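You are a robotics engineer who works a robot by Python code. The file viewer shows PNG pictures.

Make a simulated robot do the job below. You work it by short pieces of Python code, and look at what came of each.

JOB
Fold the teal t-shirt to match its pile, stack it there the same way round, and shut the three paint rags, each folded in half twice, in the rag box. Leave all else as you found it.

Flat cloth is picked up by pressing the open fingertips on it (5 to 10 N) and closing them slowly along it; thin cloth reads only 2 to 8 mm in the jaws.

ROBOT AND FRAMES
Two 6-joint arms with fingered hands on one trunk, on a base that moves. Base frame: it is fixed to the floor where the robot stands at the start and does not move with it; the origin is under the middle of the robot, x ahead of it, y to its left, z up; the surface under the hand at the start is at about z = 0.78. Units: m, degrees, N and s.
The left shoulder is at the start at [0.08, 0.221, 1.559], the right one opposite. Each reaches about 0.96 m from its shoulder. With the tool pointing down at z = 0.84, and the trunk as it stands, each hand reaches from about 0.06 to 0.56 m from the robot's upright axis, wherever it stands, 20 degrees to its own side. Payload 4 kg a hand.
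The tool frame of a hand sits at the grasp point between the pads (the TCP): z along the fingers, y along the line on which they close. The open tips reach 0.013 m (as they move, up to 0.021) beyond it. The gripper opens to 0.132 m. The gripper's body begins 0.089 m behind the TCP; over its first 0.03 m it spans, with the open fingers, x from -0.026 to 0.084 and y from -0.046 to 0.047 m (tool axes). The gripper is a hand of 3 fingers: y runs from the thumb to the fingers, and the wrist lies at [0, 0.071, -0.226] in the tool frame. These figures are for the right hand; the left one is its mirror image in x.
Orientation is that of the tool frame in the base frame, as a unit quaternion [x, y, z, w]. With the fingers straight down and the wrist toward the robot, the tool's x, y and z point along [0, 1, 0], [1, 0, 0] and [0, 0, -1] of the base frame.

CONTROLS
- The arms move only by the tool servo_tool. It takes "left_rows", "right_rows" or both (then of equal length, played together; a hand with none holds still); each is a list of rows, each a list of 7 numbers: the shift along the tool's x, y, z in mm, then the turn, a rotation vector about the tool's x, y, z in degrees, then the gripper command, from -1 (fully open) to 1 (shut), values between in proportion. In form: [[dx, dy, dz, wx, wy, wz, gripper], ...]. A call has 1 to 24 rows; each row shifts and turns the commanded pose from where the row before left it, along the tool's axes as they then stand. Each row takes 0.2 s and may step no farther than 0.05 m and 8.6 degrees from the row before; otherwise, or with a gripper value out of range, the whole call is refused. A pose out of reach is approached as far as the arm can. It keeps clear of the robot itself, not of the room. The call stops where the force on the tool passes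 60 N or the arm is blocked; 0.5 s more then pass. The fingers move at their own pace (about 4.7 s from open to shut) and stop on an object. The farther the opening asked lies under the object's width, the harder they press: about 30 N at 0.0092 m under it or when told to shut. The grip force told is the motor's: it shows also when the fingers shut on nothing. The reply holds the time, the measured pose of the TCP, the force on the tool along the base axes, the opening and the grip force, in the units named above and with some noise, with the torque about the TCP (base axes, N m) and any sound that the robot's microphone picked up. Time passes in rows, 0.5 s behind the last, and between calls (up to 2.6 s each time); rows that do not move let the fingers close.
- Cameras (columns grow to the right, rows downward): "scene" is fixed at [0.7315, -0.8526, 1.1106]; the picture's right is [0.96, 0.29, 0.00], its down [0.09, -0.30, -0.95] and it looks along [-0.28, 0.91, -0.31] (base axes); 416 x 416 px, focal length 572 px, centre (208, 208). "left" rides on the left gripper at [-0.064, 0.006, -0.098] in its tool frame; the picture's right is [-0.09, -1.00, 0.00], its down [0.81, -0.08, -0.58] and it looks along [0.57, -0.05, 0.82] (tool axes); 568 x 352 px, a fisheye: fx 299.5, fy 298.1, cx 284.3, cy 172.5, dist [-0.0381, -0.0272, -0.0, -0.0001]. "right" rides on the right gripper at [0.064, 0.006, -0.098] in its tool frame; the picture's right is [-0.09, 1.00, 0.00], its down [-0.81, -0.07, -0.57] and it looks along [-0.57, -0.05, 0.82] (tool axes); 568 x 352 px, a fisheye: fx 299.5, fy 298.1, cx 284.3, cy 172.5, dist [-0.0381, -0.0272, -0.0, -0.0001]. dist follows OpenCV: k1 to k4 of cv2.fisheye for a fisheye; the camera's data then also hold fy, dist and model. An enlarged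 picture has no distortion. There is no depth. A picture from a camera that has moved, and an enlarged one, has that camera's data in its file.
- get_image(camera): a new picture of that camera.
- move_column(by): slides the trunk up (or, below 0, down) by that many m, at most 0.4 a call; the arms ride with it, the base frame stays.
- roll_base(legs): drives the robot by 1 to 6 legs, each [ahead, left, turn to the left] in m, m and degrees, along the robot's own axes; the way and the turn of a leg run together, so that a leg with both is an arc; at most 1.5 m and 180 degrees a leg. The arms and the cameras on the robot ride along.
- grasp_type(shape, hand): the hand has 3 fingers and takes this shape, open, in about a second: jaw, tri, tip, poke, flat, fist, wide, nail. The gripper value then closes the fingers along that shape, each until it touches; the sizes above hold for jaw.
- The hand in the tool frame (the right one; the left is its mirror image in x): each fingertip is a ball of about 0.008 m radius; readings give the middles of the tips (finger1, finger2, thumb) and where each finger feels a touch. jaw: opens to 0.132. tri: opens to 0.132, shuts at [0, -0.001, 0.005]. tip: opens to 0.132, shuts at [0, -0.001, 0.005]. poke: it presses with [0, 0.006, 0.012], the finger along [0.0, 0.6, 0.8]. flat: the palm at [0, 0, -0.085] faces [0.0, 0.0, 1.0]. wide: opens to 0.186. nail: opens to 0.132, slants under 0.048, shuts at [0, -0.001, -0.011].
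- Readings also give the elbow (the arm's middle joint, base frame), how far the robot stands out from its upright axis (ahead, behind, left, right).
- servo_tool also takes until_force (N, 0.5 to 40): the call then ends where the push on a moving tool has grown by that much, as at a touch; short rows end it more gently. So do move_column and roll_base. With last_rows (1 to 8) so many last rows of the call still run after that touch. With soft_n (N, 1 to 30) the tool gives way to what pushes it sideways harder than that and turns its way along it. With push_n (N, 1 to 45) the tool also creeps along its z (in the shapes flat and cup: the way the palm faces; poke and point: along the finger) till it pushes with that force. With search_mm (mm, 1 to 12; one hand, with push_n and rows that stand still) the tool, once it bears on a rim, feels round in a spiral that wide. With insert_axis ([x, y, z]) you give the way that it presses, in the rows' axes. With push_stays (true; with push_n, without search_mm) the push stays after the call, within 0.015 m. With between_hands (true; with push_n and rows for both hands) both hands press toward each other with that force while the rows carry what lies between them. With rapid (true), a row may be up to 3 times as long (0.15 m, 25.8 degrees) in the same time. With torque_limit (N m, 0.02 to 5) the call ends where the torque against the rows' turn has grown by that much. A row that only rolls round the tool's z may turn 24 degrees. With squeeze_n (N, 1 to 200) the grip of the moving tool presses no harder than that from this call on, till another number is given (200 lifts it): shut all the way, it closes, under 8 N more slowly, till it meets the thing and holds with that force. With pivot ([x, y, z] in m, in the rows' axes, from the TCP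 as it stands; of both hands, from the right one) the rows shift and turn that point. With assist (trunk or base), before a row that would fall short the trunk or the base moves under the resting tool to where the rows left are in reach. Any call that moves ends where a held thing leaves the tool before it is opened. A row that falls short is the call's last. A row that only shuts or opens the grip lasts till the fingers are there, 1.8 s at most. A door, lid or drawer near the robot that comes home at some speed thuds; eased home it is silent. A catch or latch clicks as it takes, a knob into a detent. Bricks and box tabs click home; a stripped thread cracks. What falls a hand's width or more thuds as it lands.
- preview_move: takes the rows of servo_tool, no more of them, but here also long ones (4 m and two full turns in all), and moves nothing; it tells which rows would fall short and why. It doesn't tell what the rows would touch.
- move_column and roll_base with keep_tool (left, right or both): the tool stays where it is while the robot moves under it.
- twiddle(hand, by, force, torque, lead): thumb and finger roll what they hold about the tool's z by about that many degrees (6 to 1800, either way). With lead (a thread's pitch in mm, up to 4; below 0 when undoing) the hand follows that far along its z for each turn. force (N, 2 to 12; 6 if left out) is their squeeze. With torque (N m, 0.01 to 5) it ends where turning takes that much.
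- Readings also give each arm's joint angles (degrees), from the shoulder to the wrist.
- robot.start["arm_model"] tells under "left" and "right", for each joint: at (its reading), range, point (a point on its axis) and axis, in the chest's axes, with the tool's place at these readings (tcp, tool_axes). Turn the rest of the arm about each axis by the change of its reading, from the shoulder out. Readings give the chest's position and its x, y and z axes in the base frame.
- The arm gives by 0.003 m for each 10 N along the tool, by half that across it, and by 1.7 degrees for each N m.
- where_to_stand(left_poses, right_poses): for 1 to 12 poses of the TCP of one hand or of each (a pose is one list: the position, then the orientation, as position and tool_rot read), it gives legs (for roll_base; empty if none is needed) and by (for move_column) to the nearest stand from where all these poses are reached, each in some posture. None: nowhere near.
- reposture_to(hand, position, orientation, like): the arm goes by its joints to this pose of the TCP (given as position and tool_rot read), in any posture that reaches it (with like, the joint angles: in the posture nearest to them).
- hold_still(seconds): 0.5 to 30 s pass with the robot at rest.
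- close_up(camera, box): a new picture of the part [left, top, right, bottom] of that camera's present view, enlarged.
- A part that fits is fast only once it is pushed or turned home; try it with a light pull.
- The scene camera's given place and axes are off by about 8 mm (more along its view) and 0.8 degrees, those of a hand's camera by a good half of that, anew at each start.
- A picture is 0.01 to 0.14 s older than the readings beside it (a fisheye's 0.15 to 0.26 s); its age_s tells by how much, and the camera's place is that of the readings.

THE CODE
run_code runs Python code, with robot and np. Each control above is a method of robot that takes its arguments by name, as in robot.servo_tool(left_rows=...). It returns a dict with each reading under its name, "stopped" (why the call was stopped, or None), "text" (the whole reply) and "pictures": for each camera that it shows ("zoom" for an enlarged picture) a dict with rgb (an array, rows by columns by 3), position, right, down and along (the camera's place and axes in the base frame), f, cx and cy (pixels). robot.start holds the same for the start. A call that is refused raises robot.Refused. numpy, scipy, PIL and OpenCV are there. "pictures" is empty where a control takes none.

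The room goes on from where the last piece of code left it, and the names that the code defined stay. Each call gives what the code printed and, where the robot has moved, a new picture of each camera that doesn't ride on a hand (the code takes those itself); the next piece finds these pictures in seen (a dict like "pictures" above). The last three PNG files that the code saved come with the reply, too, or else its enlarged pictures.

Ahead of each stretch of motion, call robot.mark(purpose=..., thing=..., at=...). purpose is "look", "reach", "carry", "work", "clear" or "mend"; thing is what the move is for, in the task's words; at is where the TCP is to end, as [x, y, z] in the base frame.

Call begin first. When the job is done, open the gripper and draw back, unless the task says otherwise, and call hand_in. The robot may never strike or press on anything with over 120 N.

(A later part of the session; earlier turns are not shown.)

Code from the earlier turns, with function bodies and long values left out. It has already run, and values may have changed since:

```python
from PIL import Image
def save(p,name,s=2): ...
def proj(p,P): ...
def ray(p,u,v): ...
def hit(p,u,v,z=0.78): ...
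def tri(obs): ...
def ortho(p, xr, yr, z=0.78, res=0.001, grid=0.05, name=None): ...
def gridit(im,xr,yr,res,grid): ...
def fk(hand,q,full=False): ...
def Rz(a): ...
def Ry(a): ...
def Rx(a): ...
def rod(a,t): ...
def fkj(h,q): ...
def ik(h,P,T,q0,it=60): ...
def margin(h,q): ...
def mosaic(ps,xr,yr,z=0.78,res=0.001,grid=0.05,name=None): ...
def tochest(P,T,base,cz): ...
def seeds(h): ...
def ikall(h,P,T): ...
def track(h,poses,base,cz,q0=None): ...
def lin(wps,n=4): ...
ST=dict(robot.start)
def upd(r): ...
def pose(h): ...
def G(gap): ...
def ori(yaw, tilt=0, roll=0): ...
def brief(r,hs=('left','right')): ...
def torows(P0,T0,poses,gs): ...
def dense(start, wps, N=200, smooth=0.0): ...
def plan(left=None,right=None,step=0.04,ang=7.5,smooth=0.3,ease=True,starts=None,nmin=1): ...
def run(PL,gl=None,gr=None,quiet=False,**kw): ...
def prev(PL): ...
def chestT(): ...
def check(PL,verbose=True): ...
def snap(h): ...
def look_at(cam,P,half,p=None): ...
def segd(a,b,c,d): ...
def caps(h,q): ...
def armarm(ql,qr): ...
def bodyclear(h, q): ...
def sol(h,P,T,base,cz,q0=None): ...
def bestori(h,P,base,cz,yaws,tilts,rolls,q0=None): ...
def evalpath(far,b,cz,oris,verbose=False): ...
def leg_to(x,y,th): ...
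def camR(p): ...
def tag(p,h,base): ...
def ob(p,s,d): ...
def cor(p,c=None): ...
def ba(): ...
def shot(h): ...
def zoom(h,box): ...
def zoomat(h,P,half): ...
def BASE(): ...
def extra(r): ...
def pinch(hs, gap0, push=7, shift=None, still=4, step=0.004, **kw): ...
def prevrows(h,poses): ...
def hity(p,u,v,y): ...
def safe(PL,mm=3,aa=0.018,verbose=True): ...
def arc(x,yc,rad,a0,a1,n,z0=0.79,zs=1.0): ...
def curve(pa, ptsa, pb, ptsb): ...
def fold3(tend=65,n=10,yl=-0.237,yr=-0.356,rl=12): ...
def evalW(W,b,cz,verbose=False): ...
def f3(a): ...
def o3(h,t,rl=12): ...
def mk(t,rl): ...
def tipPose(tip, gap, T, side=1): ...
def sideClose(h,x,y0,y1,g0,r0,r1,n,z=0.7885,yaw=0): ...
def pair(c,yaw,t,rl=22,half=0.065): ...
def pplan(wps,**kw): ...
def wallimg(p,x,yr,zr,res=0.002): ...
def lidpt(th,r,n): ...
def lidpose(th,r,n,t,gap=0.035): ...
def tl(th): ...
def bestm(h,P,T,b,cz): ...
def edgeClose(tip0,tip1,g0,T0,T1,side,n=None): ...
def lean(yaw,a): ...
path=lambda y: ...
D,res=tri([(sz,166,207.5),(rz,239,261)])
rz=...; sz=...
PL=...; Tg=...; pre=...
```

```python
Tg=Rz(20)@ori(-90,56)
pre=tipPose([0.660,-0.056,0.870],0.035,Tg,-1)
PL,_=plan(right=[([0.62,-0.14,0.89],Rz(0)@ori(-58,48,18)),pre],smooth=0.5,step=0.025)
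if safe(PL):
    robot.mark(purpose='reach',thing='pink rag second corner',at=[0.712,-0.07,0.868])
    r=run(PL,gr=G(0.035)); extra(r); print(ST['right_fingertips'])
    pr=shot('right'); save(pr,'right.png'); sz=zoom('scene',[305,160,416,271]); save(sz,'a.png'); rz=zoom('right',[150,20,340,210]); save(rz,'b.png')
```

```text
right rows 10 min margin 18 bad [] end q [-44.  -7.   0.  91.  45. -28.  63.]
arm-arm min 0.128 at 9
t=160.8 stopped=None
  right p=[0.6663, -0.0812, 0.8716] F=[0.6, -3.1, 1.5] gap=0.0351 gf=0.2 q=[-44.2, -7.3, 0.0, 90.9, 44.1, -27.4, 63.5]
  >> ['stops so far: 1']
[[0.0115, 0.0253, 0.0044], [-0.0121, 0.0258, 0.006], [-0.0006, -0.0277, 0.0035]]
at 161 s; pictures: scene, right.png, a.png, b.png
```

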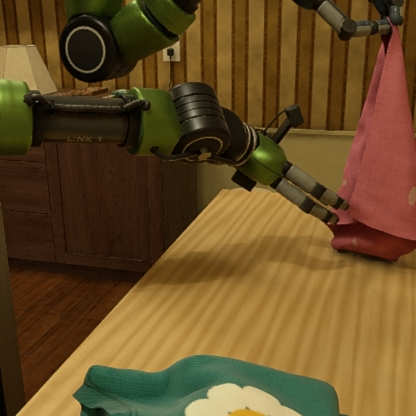

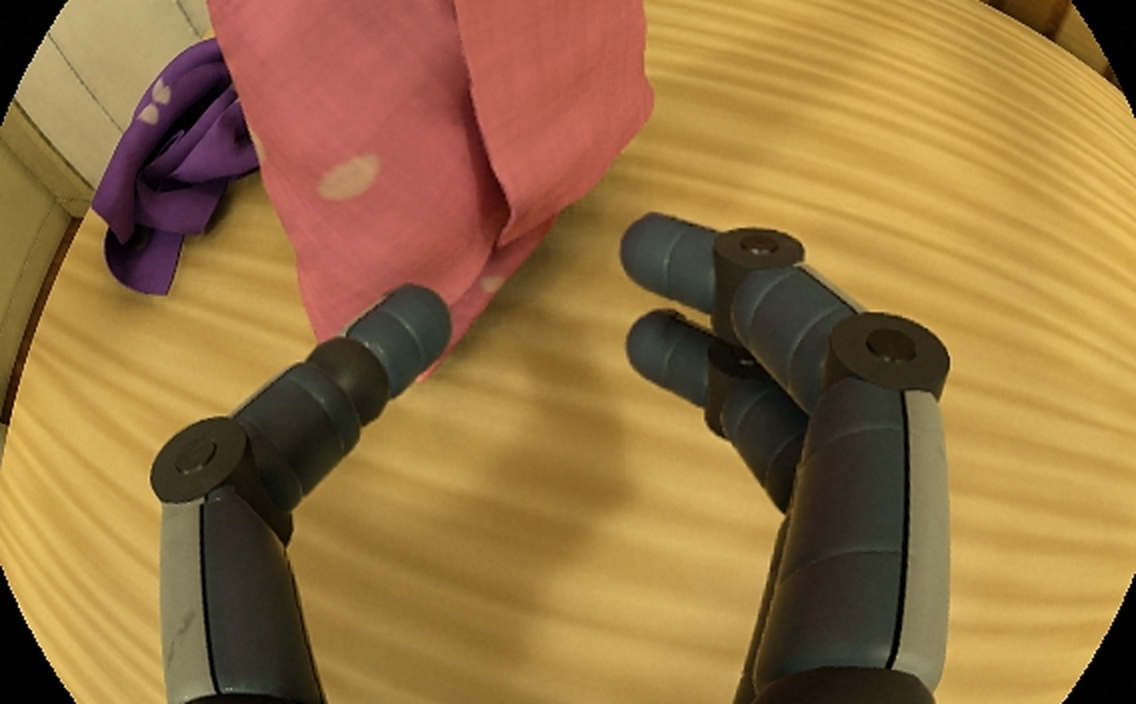

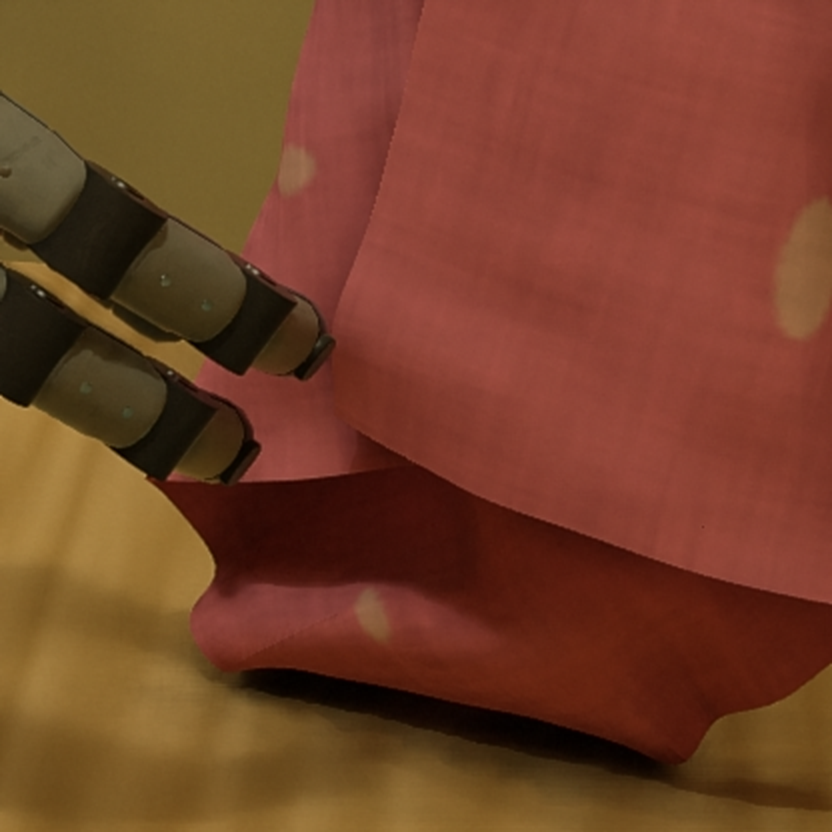

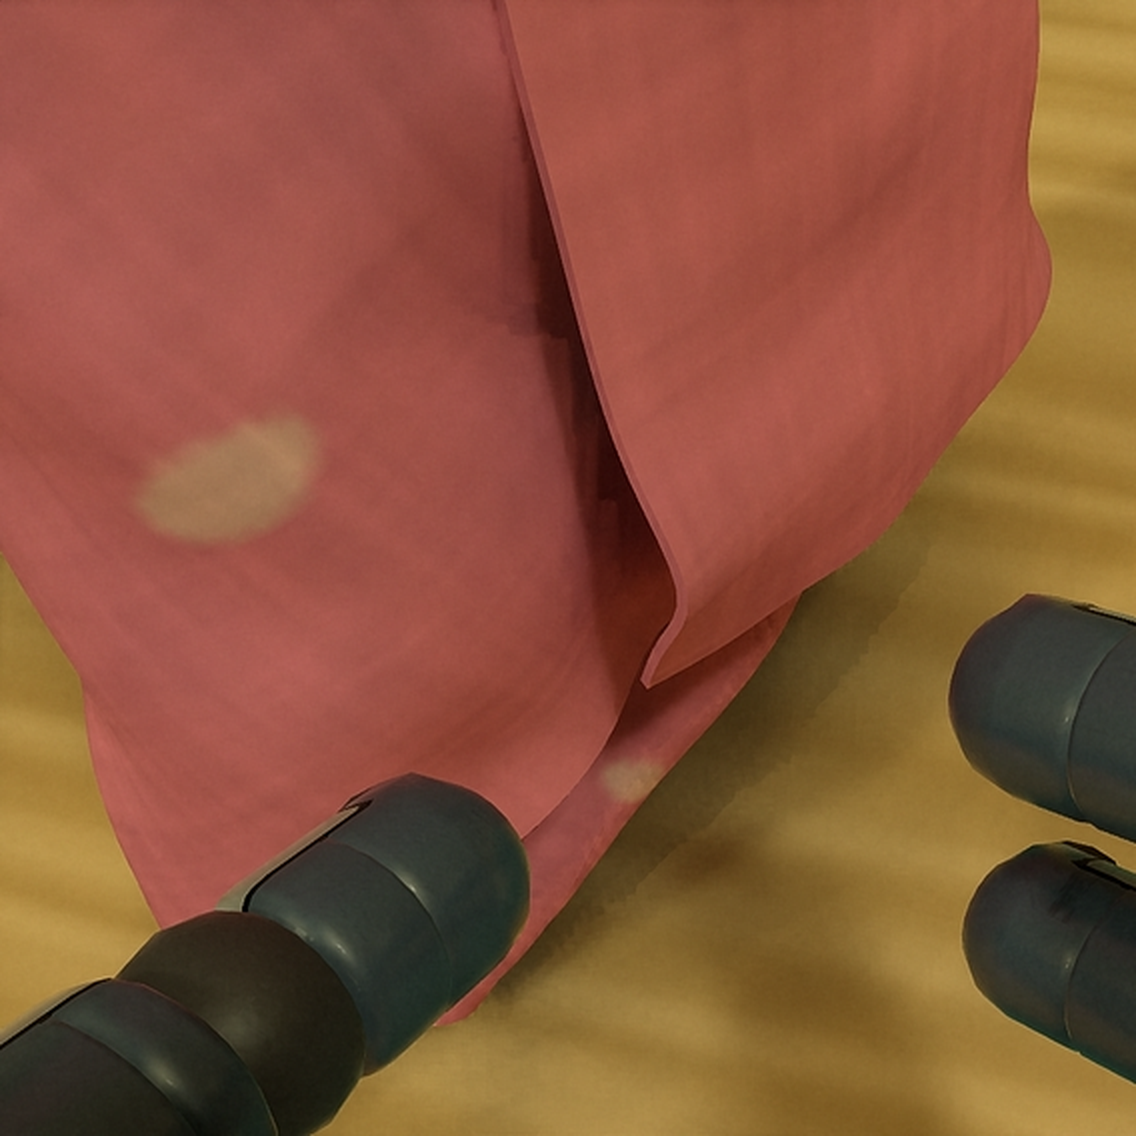

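```python
D,res=tri([(sz,166.5,207.5),(rz,323,343.5)]); E,res2=tri([(sz,164.5,172),(rz,341,295)]); print(D,res,E,res2)
y_in=E[1]+0.0135
w1=tipPose([E[0]-0.004,y_in+0.001,0.868],0.035,Tg,-1); w2=tipPose([E[0]+0.015,y_in-0.003,0.866],0.035,Tg,-1)
A,_=plan(right=[w1,w2],smooth=0.3,step=0.012)
cl,gcl=edgeClose([E[0]+0.015,y_in-0.003,0.866],[E[0]+0.017,y_in-0.010,0.866],0.035,Tg,Tg,-1)
if safe({'right':A['right']+cl[1:]}) and abs(E[1]+0.066)<0.008:
    r=run(A); extra(r); save(shot('right'),'a.png')
```

```text
[ 0.6948 -0.0589  0.848 ] [0.0003616467450286039, 0.0003616467450286561] [ 0.6948 -0.066   0.8652] [0.0018294517841284778, 0.0018294517841284763]
right rows 14 min margin 57 bad [] end q [-40.  -1.   0.  83.  51. -30.  56.]
arm-arm min 0.110 at 13
t=163.0 stopped=None
  right p=[0.715, -0.08, 0.8684] F=[1.2, -2.9, 1.1] gap=0.0351 gf=0.1 q=[-38.9, -1.6, 0.0, 84.5, 50.7, -30.8, 55.3]
  >> ['stops so far: 1']
at 163 s; pictures: scene, a.png
```

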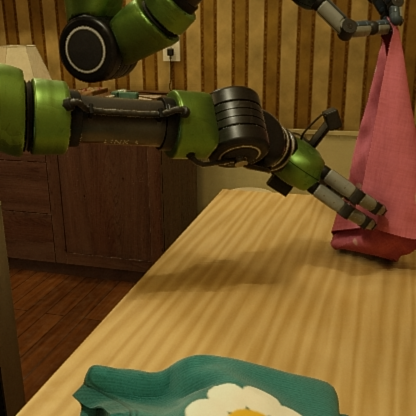

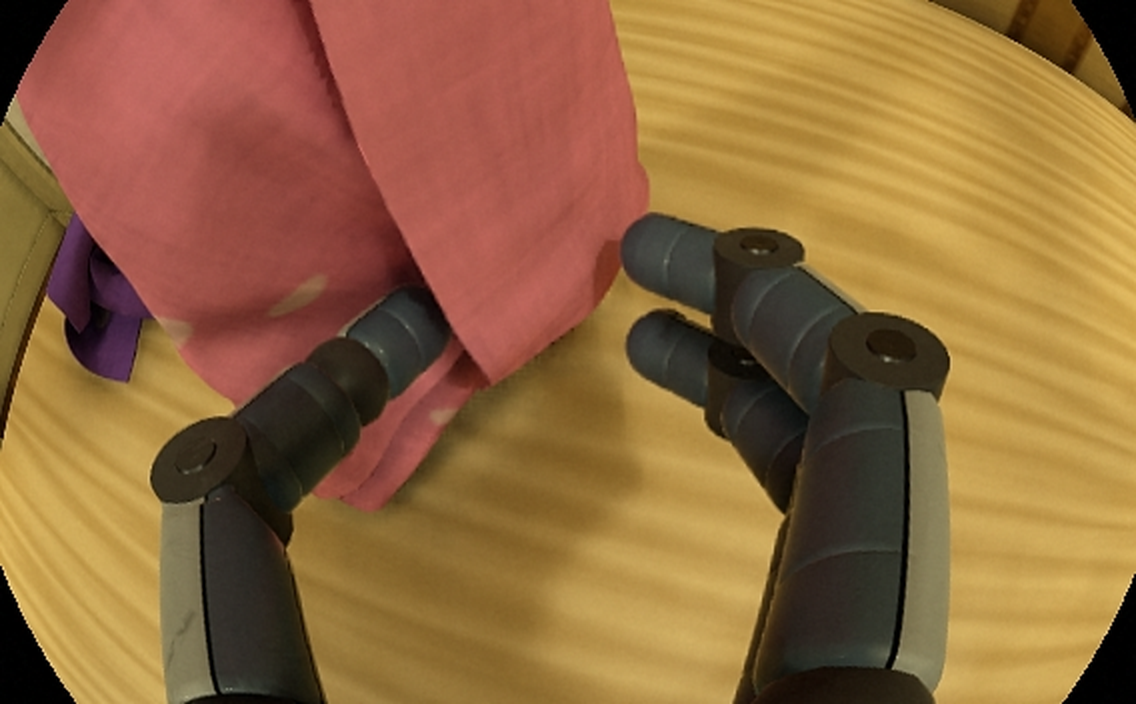

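```python
pr=shot('right'); sz=zoom('scene',[330,170,416,256]); save(sz,'a.png'); rz=zoom('right',[180,110,300,230]); save(rz,'b.png')
P,T=pose('right'); print('thumb',P+T@np.array(ST['right_fingertips'][2]))
```

```text
thumb [ 0.708  -0.0531  0.8659]
at 163 s; pictures: a.png, b.png
```

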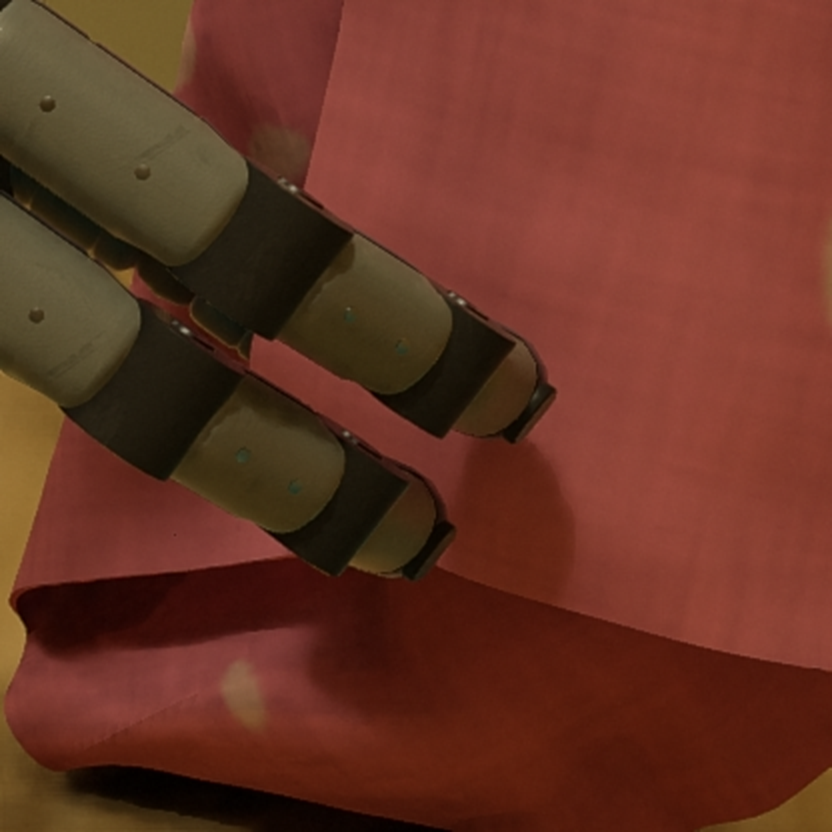

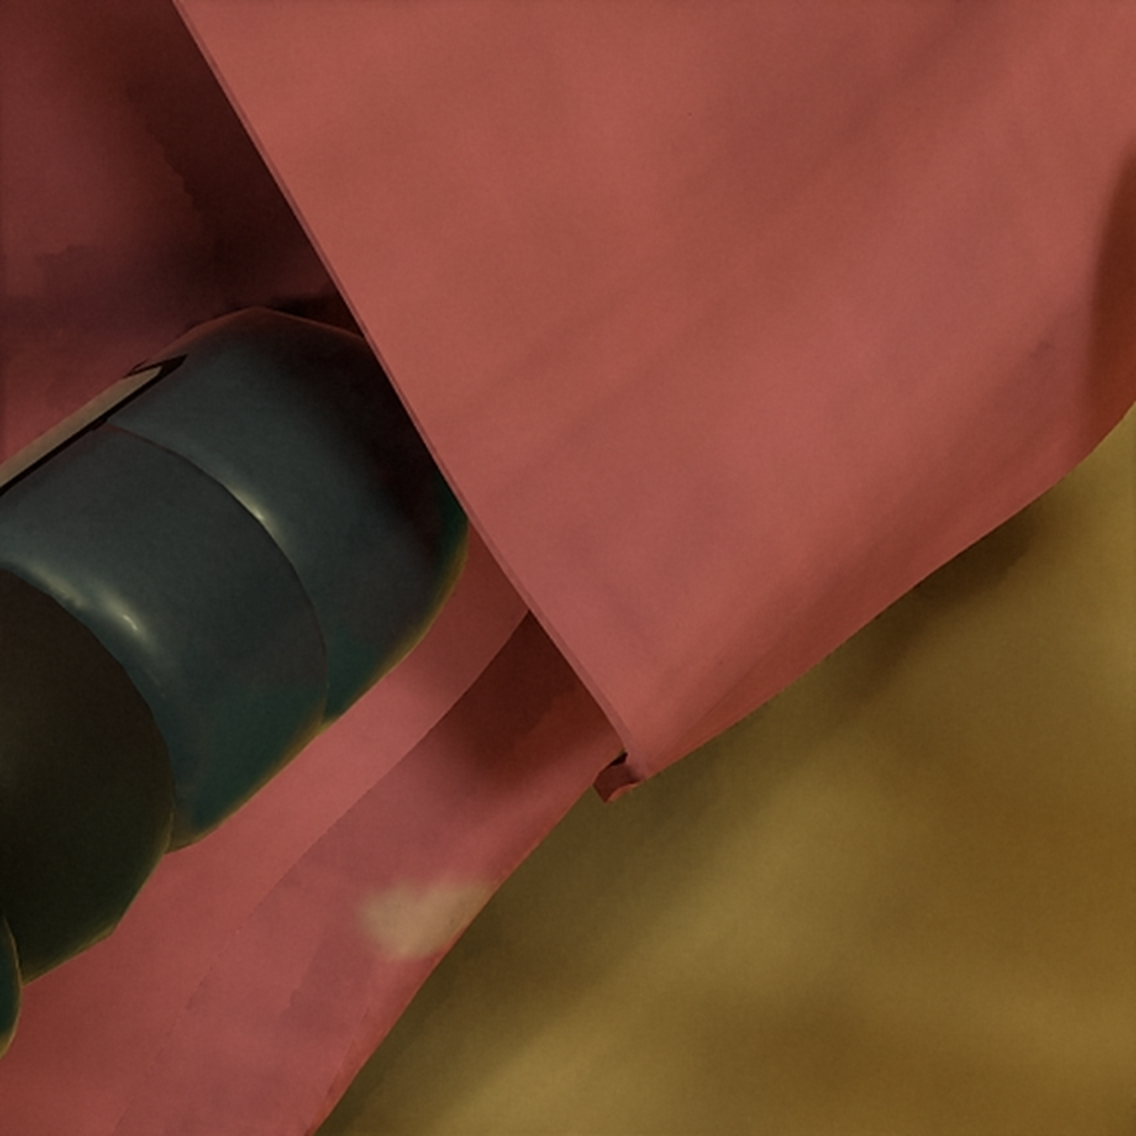

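```python
print(hity(sz,125,177,-0.066))
cl,gcl=edgeClose([0.7098,-0.0555,0.866],[0.712,-0.064,0.866],0.035,Tg,Tg,-1)
r=run({'right':cl[1:]+[cl[-1]]*2},gr=gcl[1:]+[1.0]*2); extra(r); print(ST['right_fingertips']); save(shot('right'),'a.png')
PL,_=plan(left=[([0.73,-0.055,1.10],ori(35,57)),([0.73,-0.07,1.09],ori(30,58)),([0.72,-0.09,1.08],ori(25,58))],right=[([0.70,-0.13,0.90],Rz(18)@ori(-80,56)),([0.705,-0.255,0.99],Rz(8)@ori(-50,58)),([0.72,-0.315,1.08],ori(-25,58))],smooth=0.5,step=0.022)
print(safe(PL)); o=check(PL,False); print([round(q[5]) for q in o['right']],[round(q[5]) for q in o['left']])
print([round(float(np.linalg.norm(a[0]-b_[0])),3) for a,b_ in zip(PL['left'],PL['right'])])
```

```text
[ 0.7028 -0.066   0.8638]
t=165.6 stopped=None
  right p=[0.7121, -0.0739, 0.8685] F=[0.8, -3.0, 2.0] gap=0.0 gf=30.4 q=[-39.7, -1.3, 0.0, 84.3, 50.4, -30.7, 55.7]
  >> ['stops so far: 1']
[[0.012, 0.0045, 0.0047], [-0.0118, 0.005, 0.0061], [0.0001, -0.0044, 0.0055]]
left rows 16 min margin 9 bad [] end q [ -13.   -6.    0.  134.   11. -104.   34.]
right rows 16 min margin 12 bad [] end q [ -18.   -5.    0.  133.    9. -103.   39.]
arm-arm min 0.098 at 6
True
[-33, -37, -41, -45, -50, -55, -59, -64, -68, -73, -78, -84, -89, -95, -101, -103] [-106, -106, -106, -106, -106, -106, -106, -105, -105, -105, -105, -104, -104, -104, -104, -104]
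[0.233, 0.225, 0.217, 0.211, 0.206, 0.202, 0.2, 0.2, 0.201, 0.203, 0.206, 0.209, 0.211, 0.215, 0.221, 0.225]
at 166 s; pictures: scene, a.png
```

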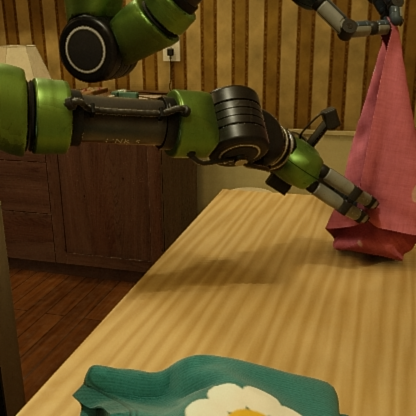

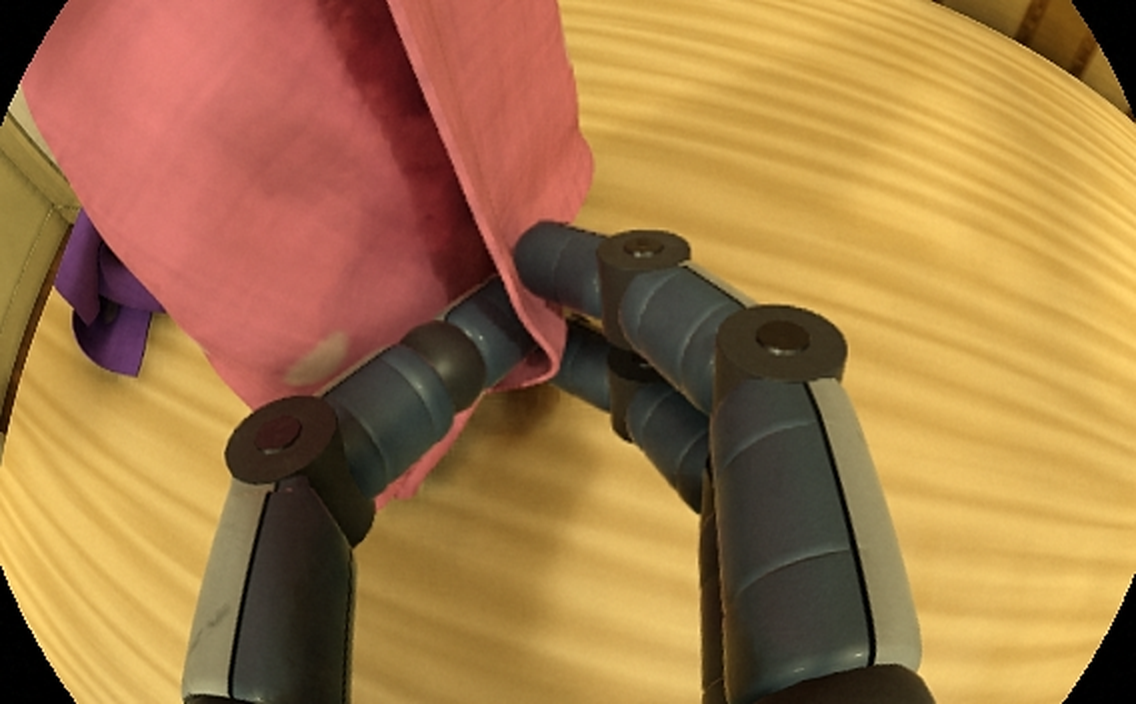

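```python
robot.mark(purpose='work',thing='pink rag',at=[0.72,-0.315,1.08])
r=run(PL); extra(r)
ps=shot('scene'); save(ps,'a.png',3); pl=shot('left'); save(pl,'left.png'); pr=shot('right'); save(pr,'right.png')
```

```text
t=170.1 stopped=None
  left p=[0.72, -0.09, 1.0803] F=[1.3, -0.1, 0.2] gap=0.0043 gf=29.5 q=[-12.8, -6.5, 0.0, 134.4, 11.4, -103.9, 34.5]
  right p=[0.7182, -0.3151, 1.0804] F=[1.3, -2.7, 0.0] gap=0.0 gf=29.7 q=[-18.5, -5.7, 0.0, 133.7, 8.7, -103.1, 39.4]
  >> ['stops so far: 1']
at 171 s; pictures: scene, a.png, left.png, right.png
```

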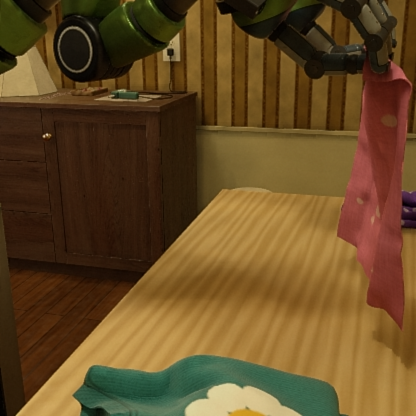

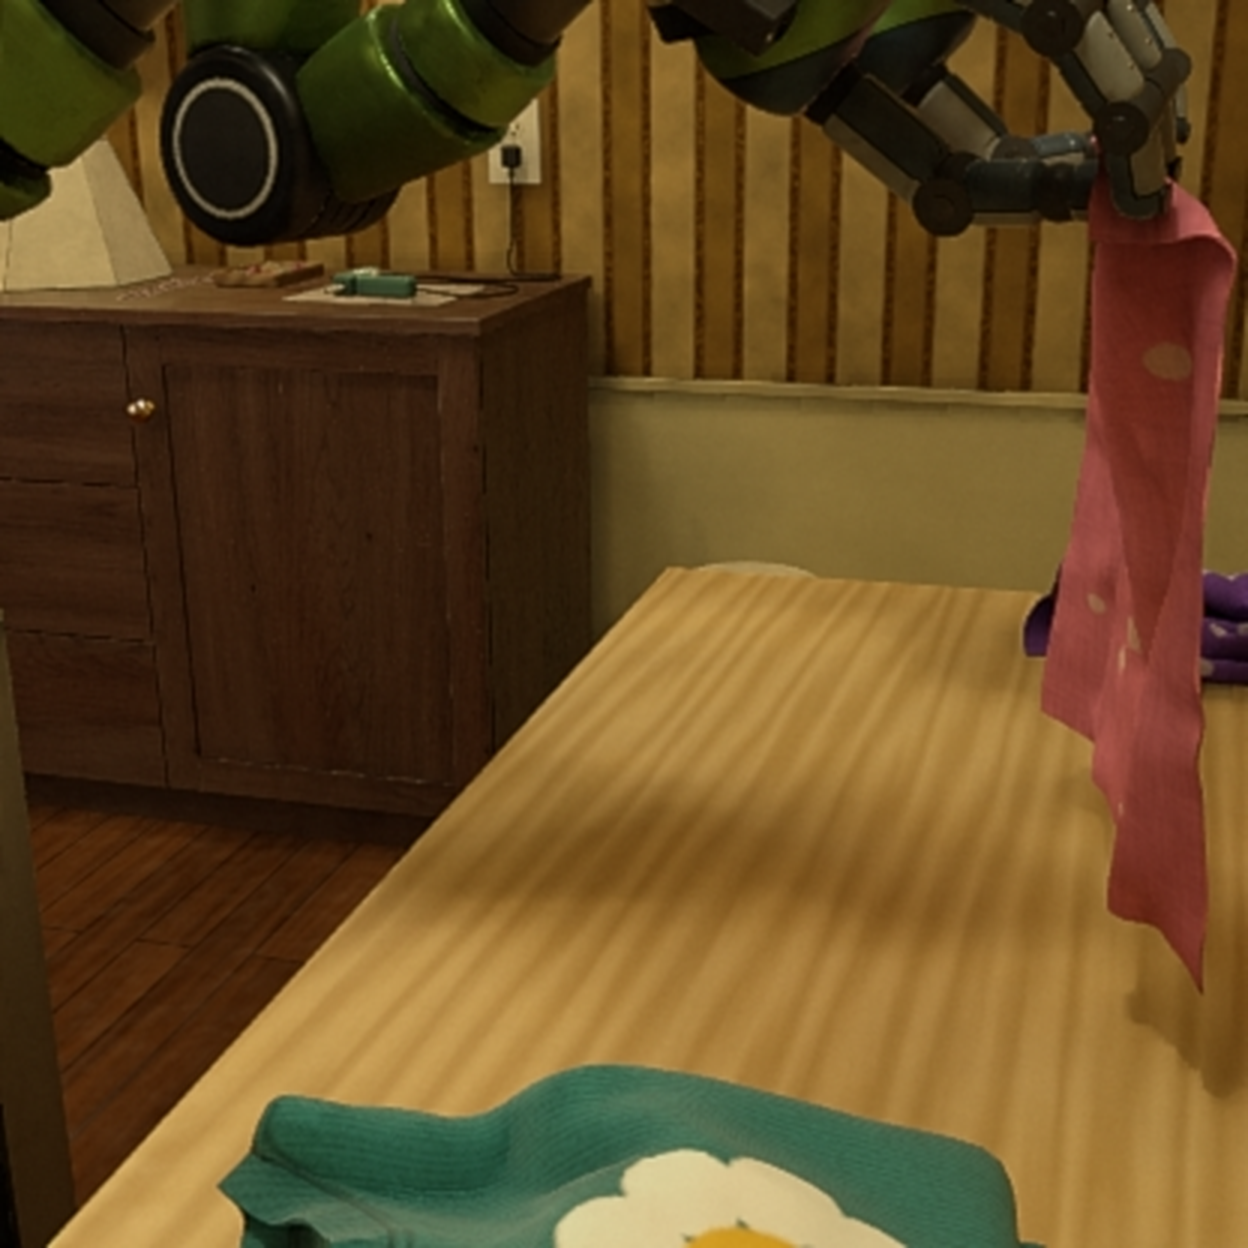

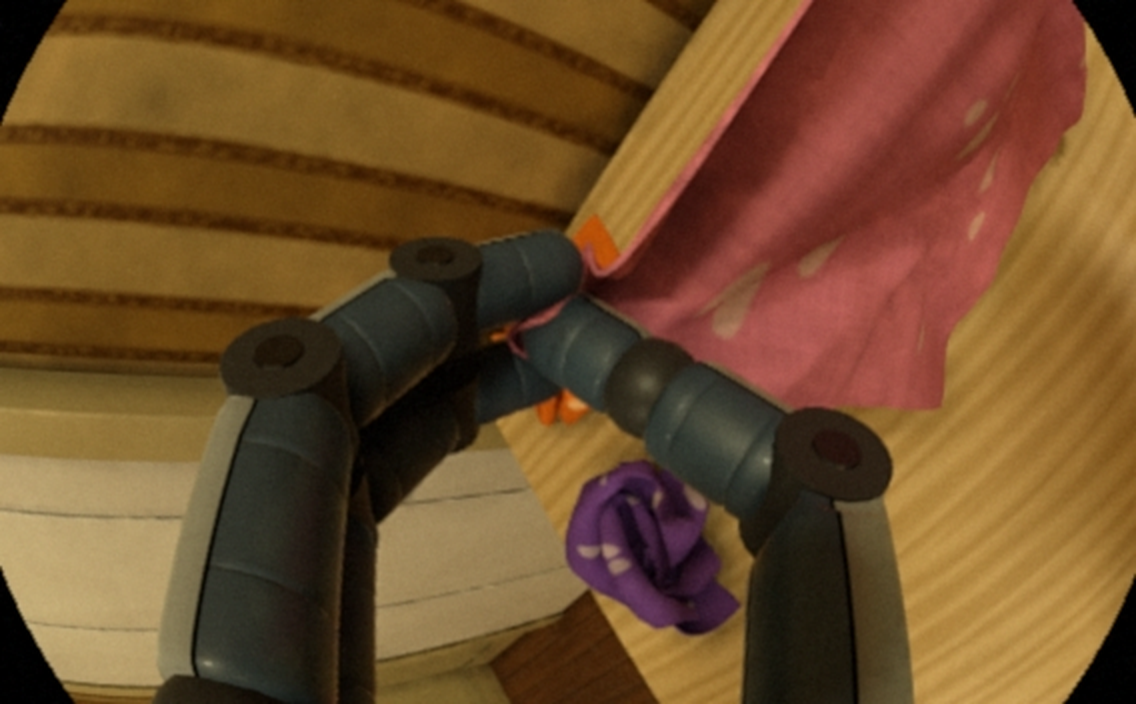

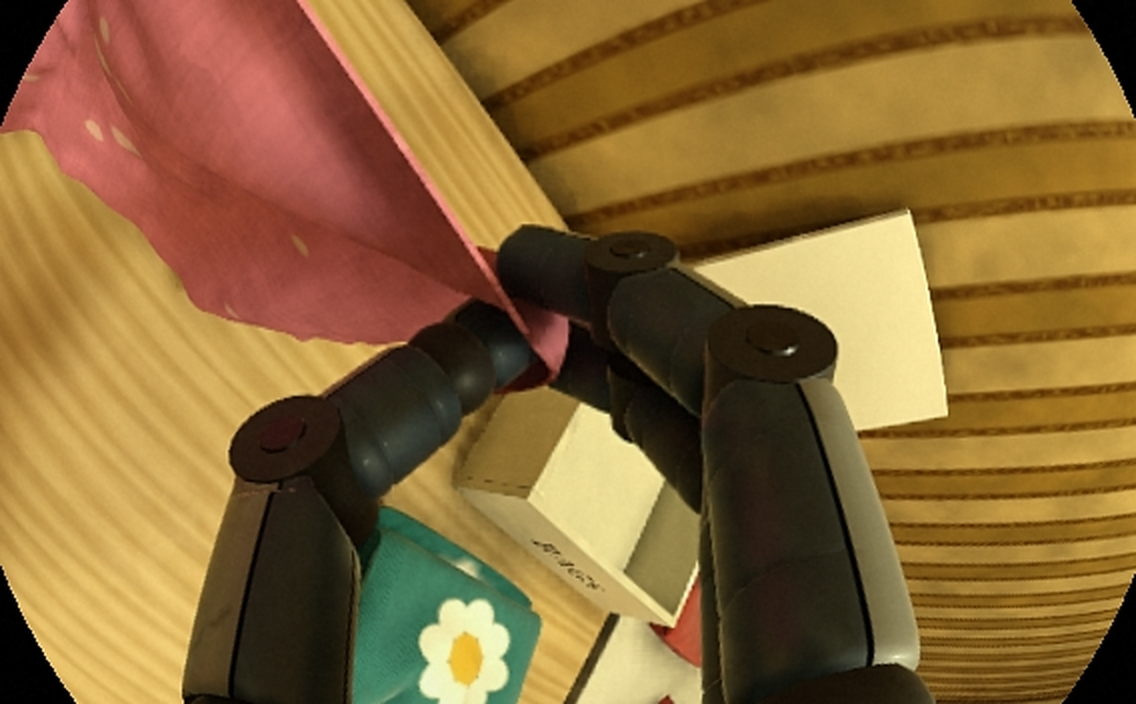

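```python
print('BL',tri([(ps,1042/3,708/3),(pl,940/2,407/2)]),tri([(ps,1042/3,708/3),(pr,0,131/2)]))
print('BR',hity(ps,1201/3,992/3,-0.33),hity(ps,1201/3,992/3,-0.35), 'mid',tri([(ps,1110/3,912/3),(pr,198/2,308/2)]))
print(pose('left')[0],pose('right')[0])
```

```text
BL (array([ 0.6914, -0.0868,  0.8262]), [0.0036014855032155684, 0.0036014855032153003]) (array([ 0.692 , -0.0997,  0.8308]), [0.0036465060066137945, 0.0036465060066135555])
BR [ 0.7636 -0.33    0.8248] [ 0.7625 -0.35    0.8359] mid (array([ 0.7325, -0.282 ,  0.825 ]), [0.0007108406337617258, 0.0007108406337616594])
[ 0.72   -0.09    1.0803] [ 0.7182 -0.3151  1.0804]
at 171 s; pictures: none, as the robot has not moved
```

```python
def two(x,z,yc=-0.2025,half=0.116,t=58,yaw=25,rot=0):
    Rr=Rz(rot); c_=np.array([x,yc,z]); return (c_+Rr@[0,half,0],Rr@ori(yaw,t)),(c_-Rr@[0,half,0],Rr@ori(-yaw,t))
def tplan(wps,**kw): return plan(left=[w[0] for w in wps],right=[w[1] for w in wps],**kw)[0]
PL=tplan([two(0.675,1.045),two(0.735,1.012),two(0.835,0.912)],smooth=0.3,step=0.014)
if safe(PL):
    robot.mark(purpose='work',thing='pink rag',at=[0.835,-0.3185,0.912])
    r=run(PL); extra(r)
    ps=shot('scene'); save(ps,'a.png',2); pl=shot('left'); save(pl,'left.png'); pr=shot('right'); save(pr,'right.png')
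```

```text
left rows 20 min margin 11 bad [] end q [ -9.   4.   0.  94.  13. -75.  24.]
right rows 20 min margin 12 bad [] end q [-12.   4.   0.  93.  11. -74.  29.]
arm-arm min 0.110 at 0
t=176.4 stopped=None
  left p=[0.8347, -0.0866, 0.9121] F=[1.5, -0.9, 0.4] gap=0.0043 gf=30.1 q=[-8.7, 3.0, 0.0, 94.9, 12.9, -75.6, 24.1]
  right p=[0.835, -0.319, 0.9116] F=[1.6, -1.9, 0.6] gap=0.0 gf=29.8 q=[-12.9, 3.5, 0.0, 94.1, 10.7, -74.0, 29.1]
  >> ['stops so far: 1']
at 176 s; pictures: scene, a.png, left.png, right.png
```

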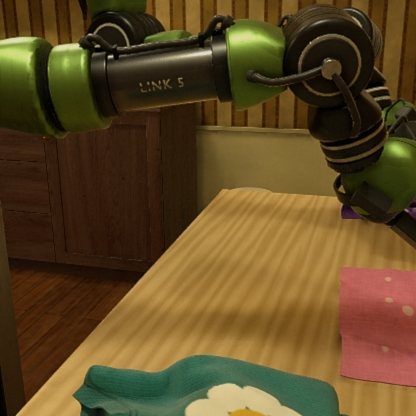

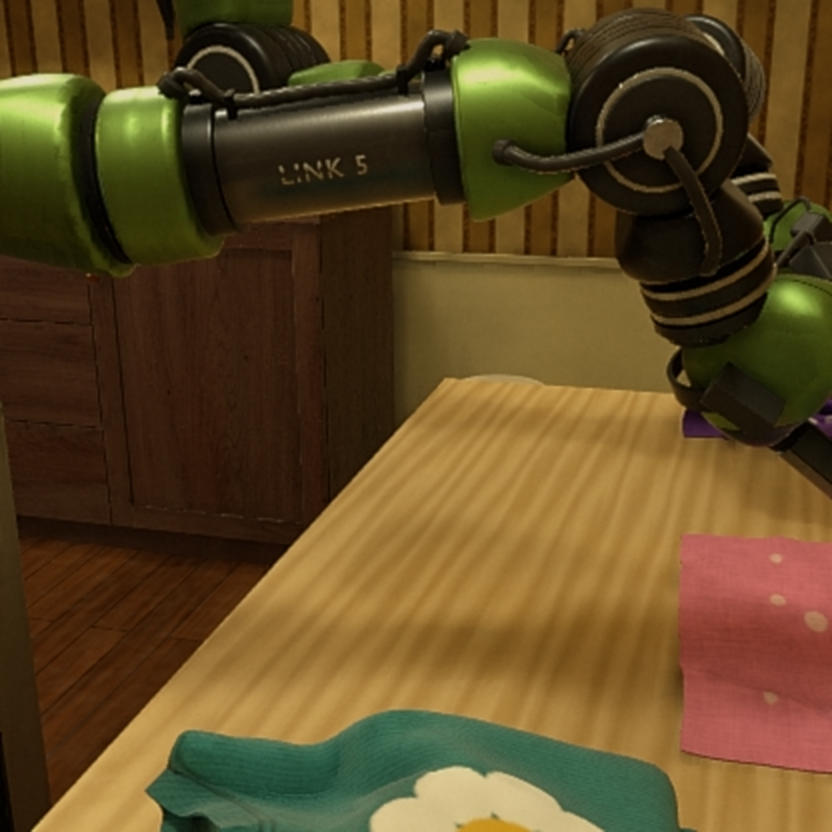

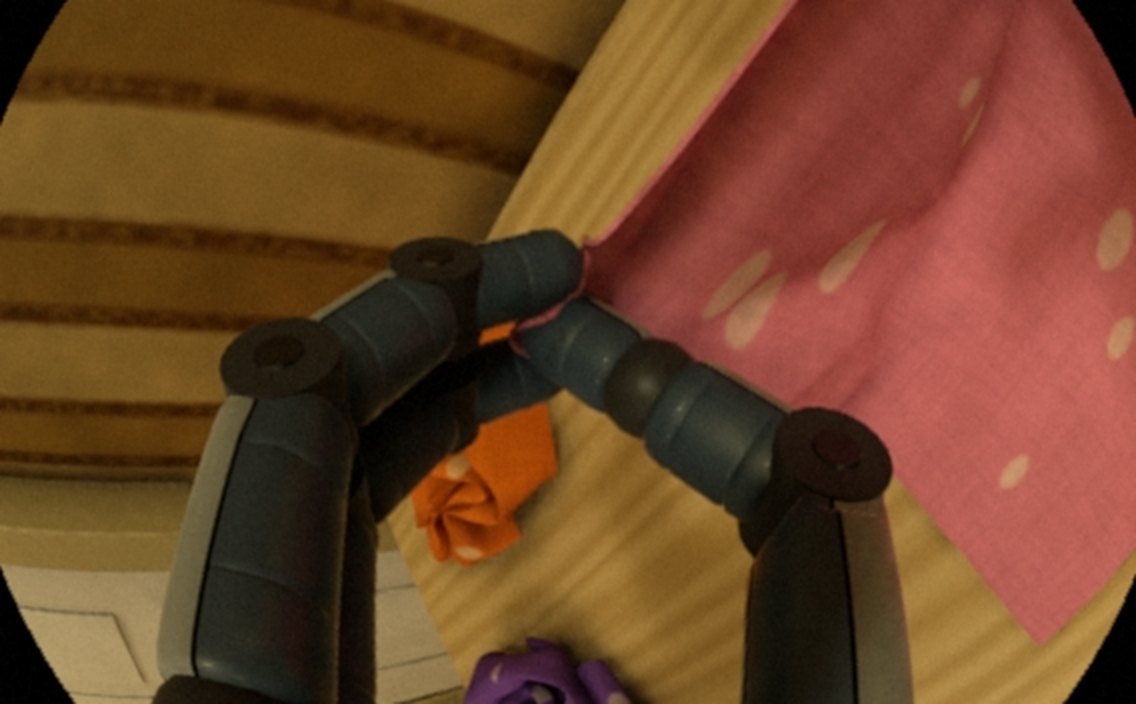

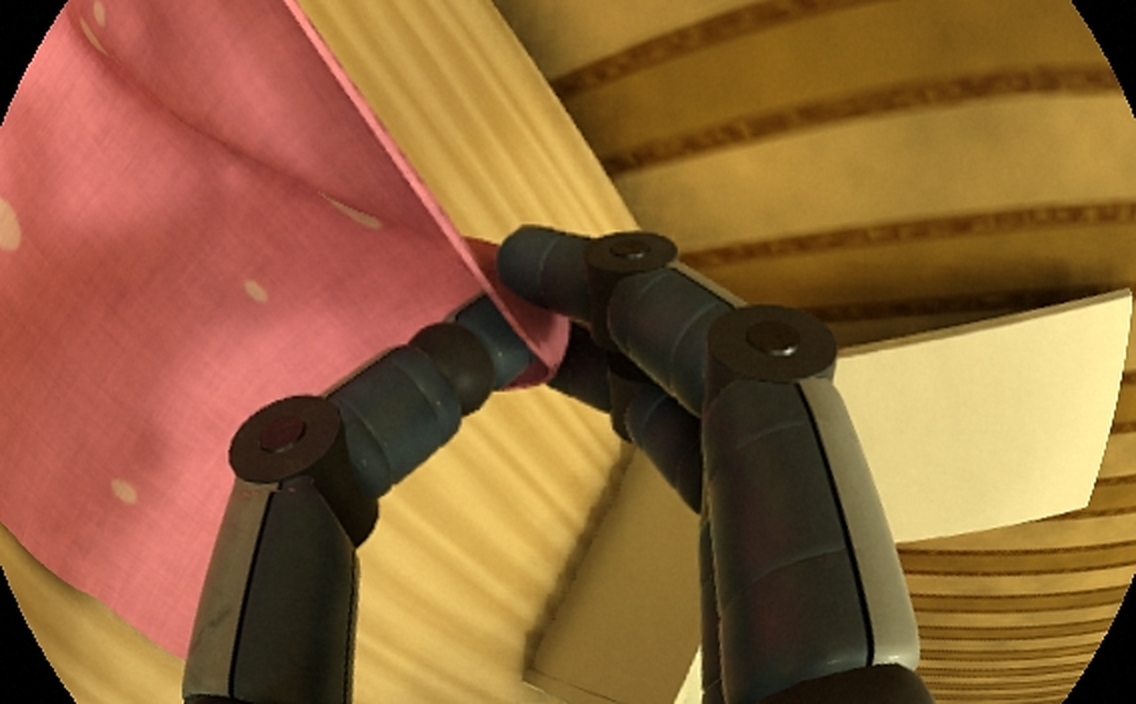

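```python
FL=tri([(ps,341,267.5),(pl,1043/2,645/2)]); print(FL,hit(ps,341,267.5,0.782),hit(pl,1043/2,645/2,0.782)); print('FR',hit(ps,341,375,0.782),'right edge',hit(ps,415,385,0.782),'left edge',hit(ps,415,271,0.782))
a=zoomat('left',pose('left')[0],45); b_=zoomat('right',pose('right')[0],45); Image.fromarray(np.hstack([a['rgb'],b_['rgb']])).save('a.png')
```

```text
(array([ 0.6881, -0.0871,  0.7789]), [0.0010952068629049181, 0.00109520686290463]) [ 0.6896 -0.0953  0.782 ] [ 0.6882 -0.0877  0.782 ]
FR [ 0.7118 -0.356   0.782 ] right edge [ 0.7804 -0.353   0.782 ] left edge [ 0.7882 -0.0801  0.782 ]
at 176 s; pictures: a.png
```

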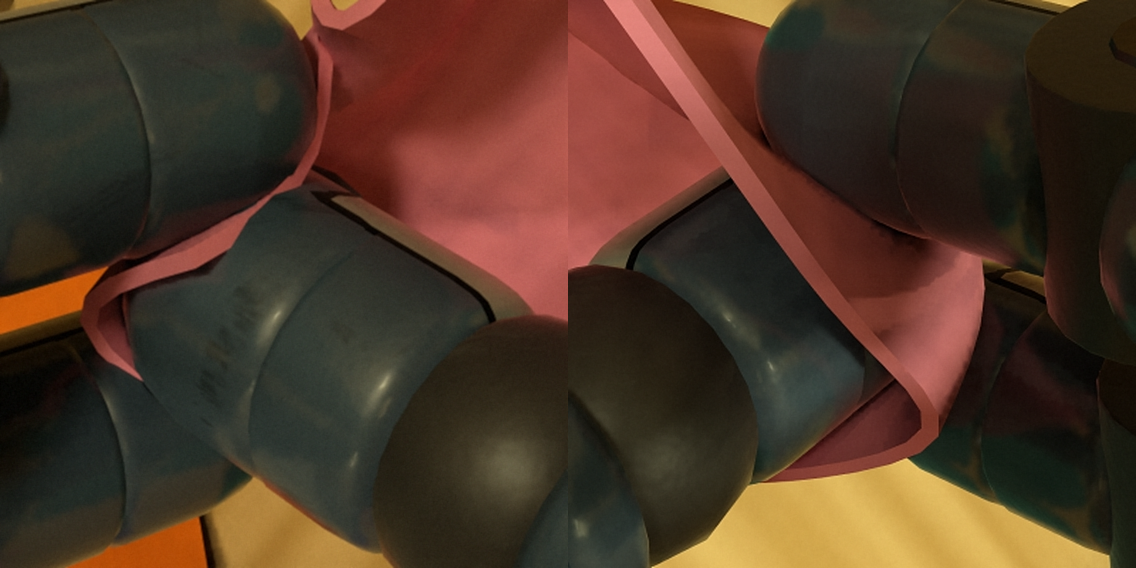

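```python
PL=tplan([two(0.795,0.892,-0.207,0.116,52,25,2.5),two(0.748,0.848,-0.211,0.116,42,25,4),two(0.724,0.807,-0.2128,0.1165,32,25,4.5)],smooth=0.5,step=0.012,ang=4)
if safe(PL):
    robot.mark(purpose='work',thing='pink rag',at=list(map(float,PL['right'][-1][0])))
    r=run(PL); extra(r)
    ps=shot('scene'); save(zoom('scene',[270,240,416,400]),'a.png',2); pl=shot('left'); save(pl,'left.png'); pr=shot('right'); save(pr,'right.png')
```

```text
left rows 15 min margin 25 bad [] end q [-12.  -0.   0.  89.  17. -90.  36.]
right rows 15 min margin 23 bad [] end q [-11.   3.   0.  86.  16. -92.  27.]
arm-arm min 0.116 at 0
t=180.1 stopped=None
  left p=[0.7156, -0.0966, 0.8067] F=[1.0, -1.3, 0.7] gap=0.004 gf=30.5 q=[-11.6, -0.9, 0.0, 90.1, 16.7, -89.3, 35.8]
  right p=[0.7325, -0.3293, 0.8075] F=[0.4, -0.5, 0.6] gap=0.0 gf=29.6 q=[-10.7, 2.3, 0.0, 86.7, 16.3, -92.2, 27.0]
  >> ['stops so far: 1']
at 180 s; pictures: scene, a.png, left.png, right.png
```

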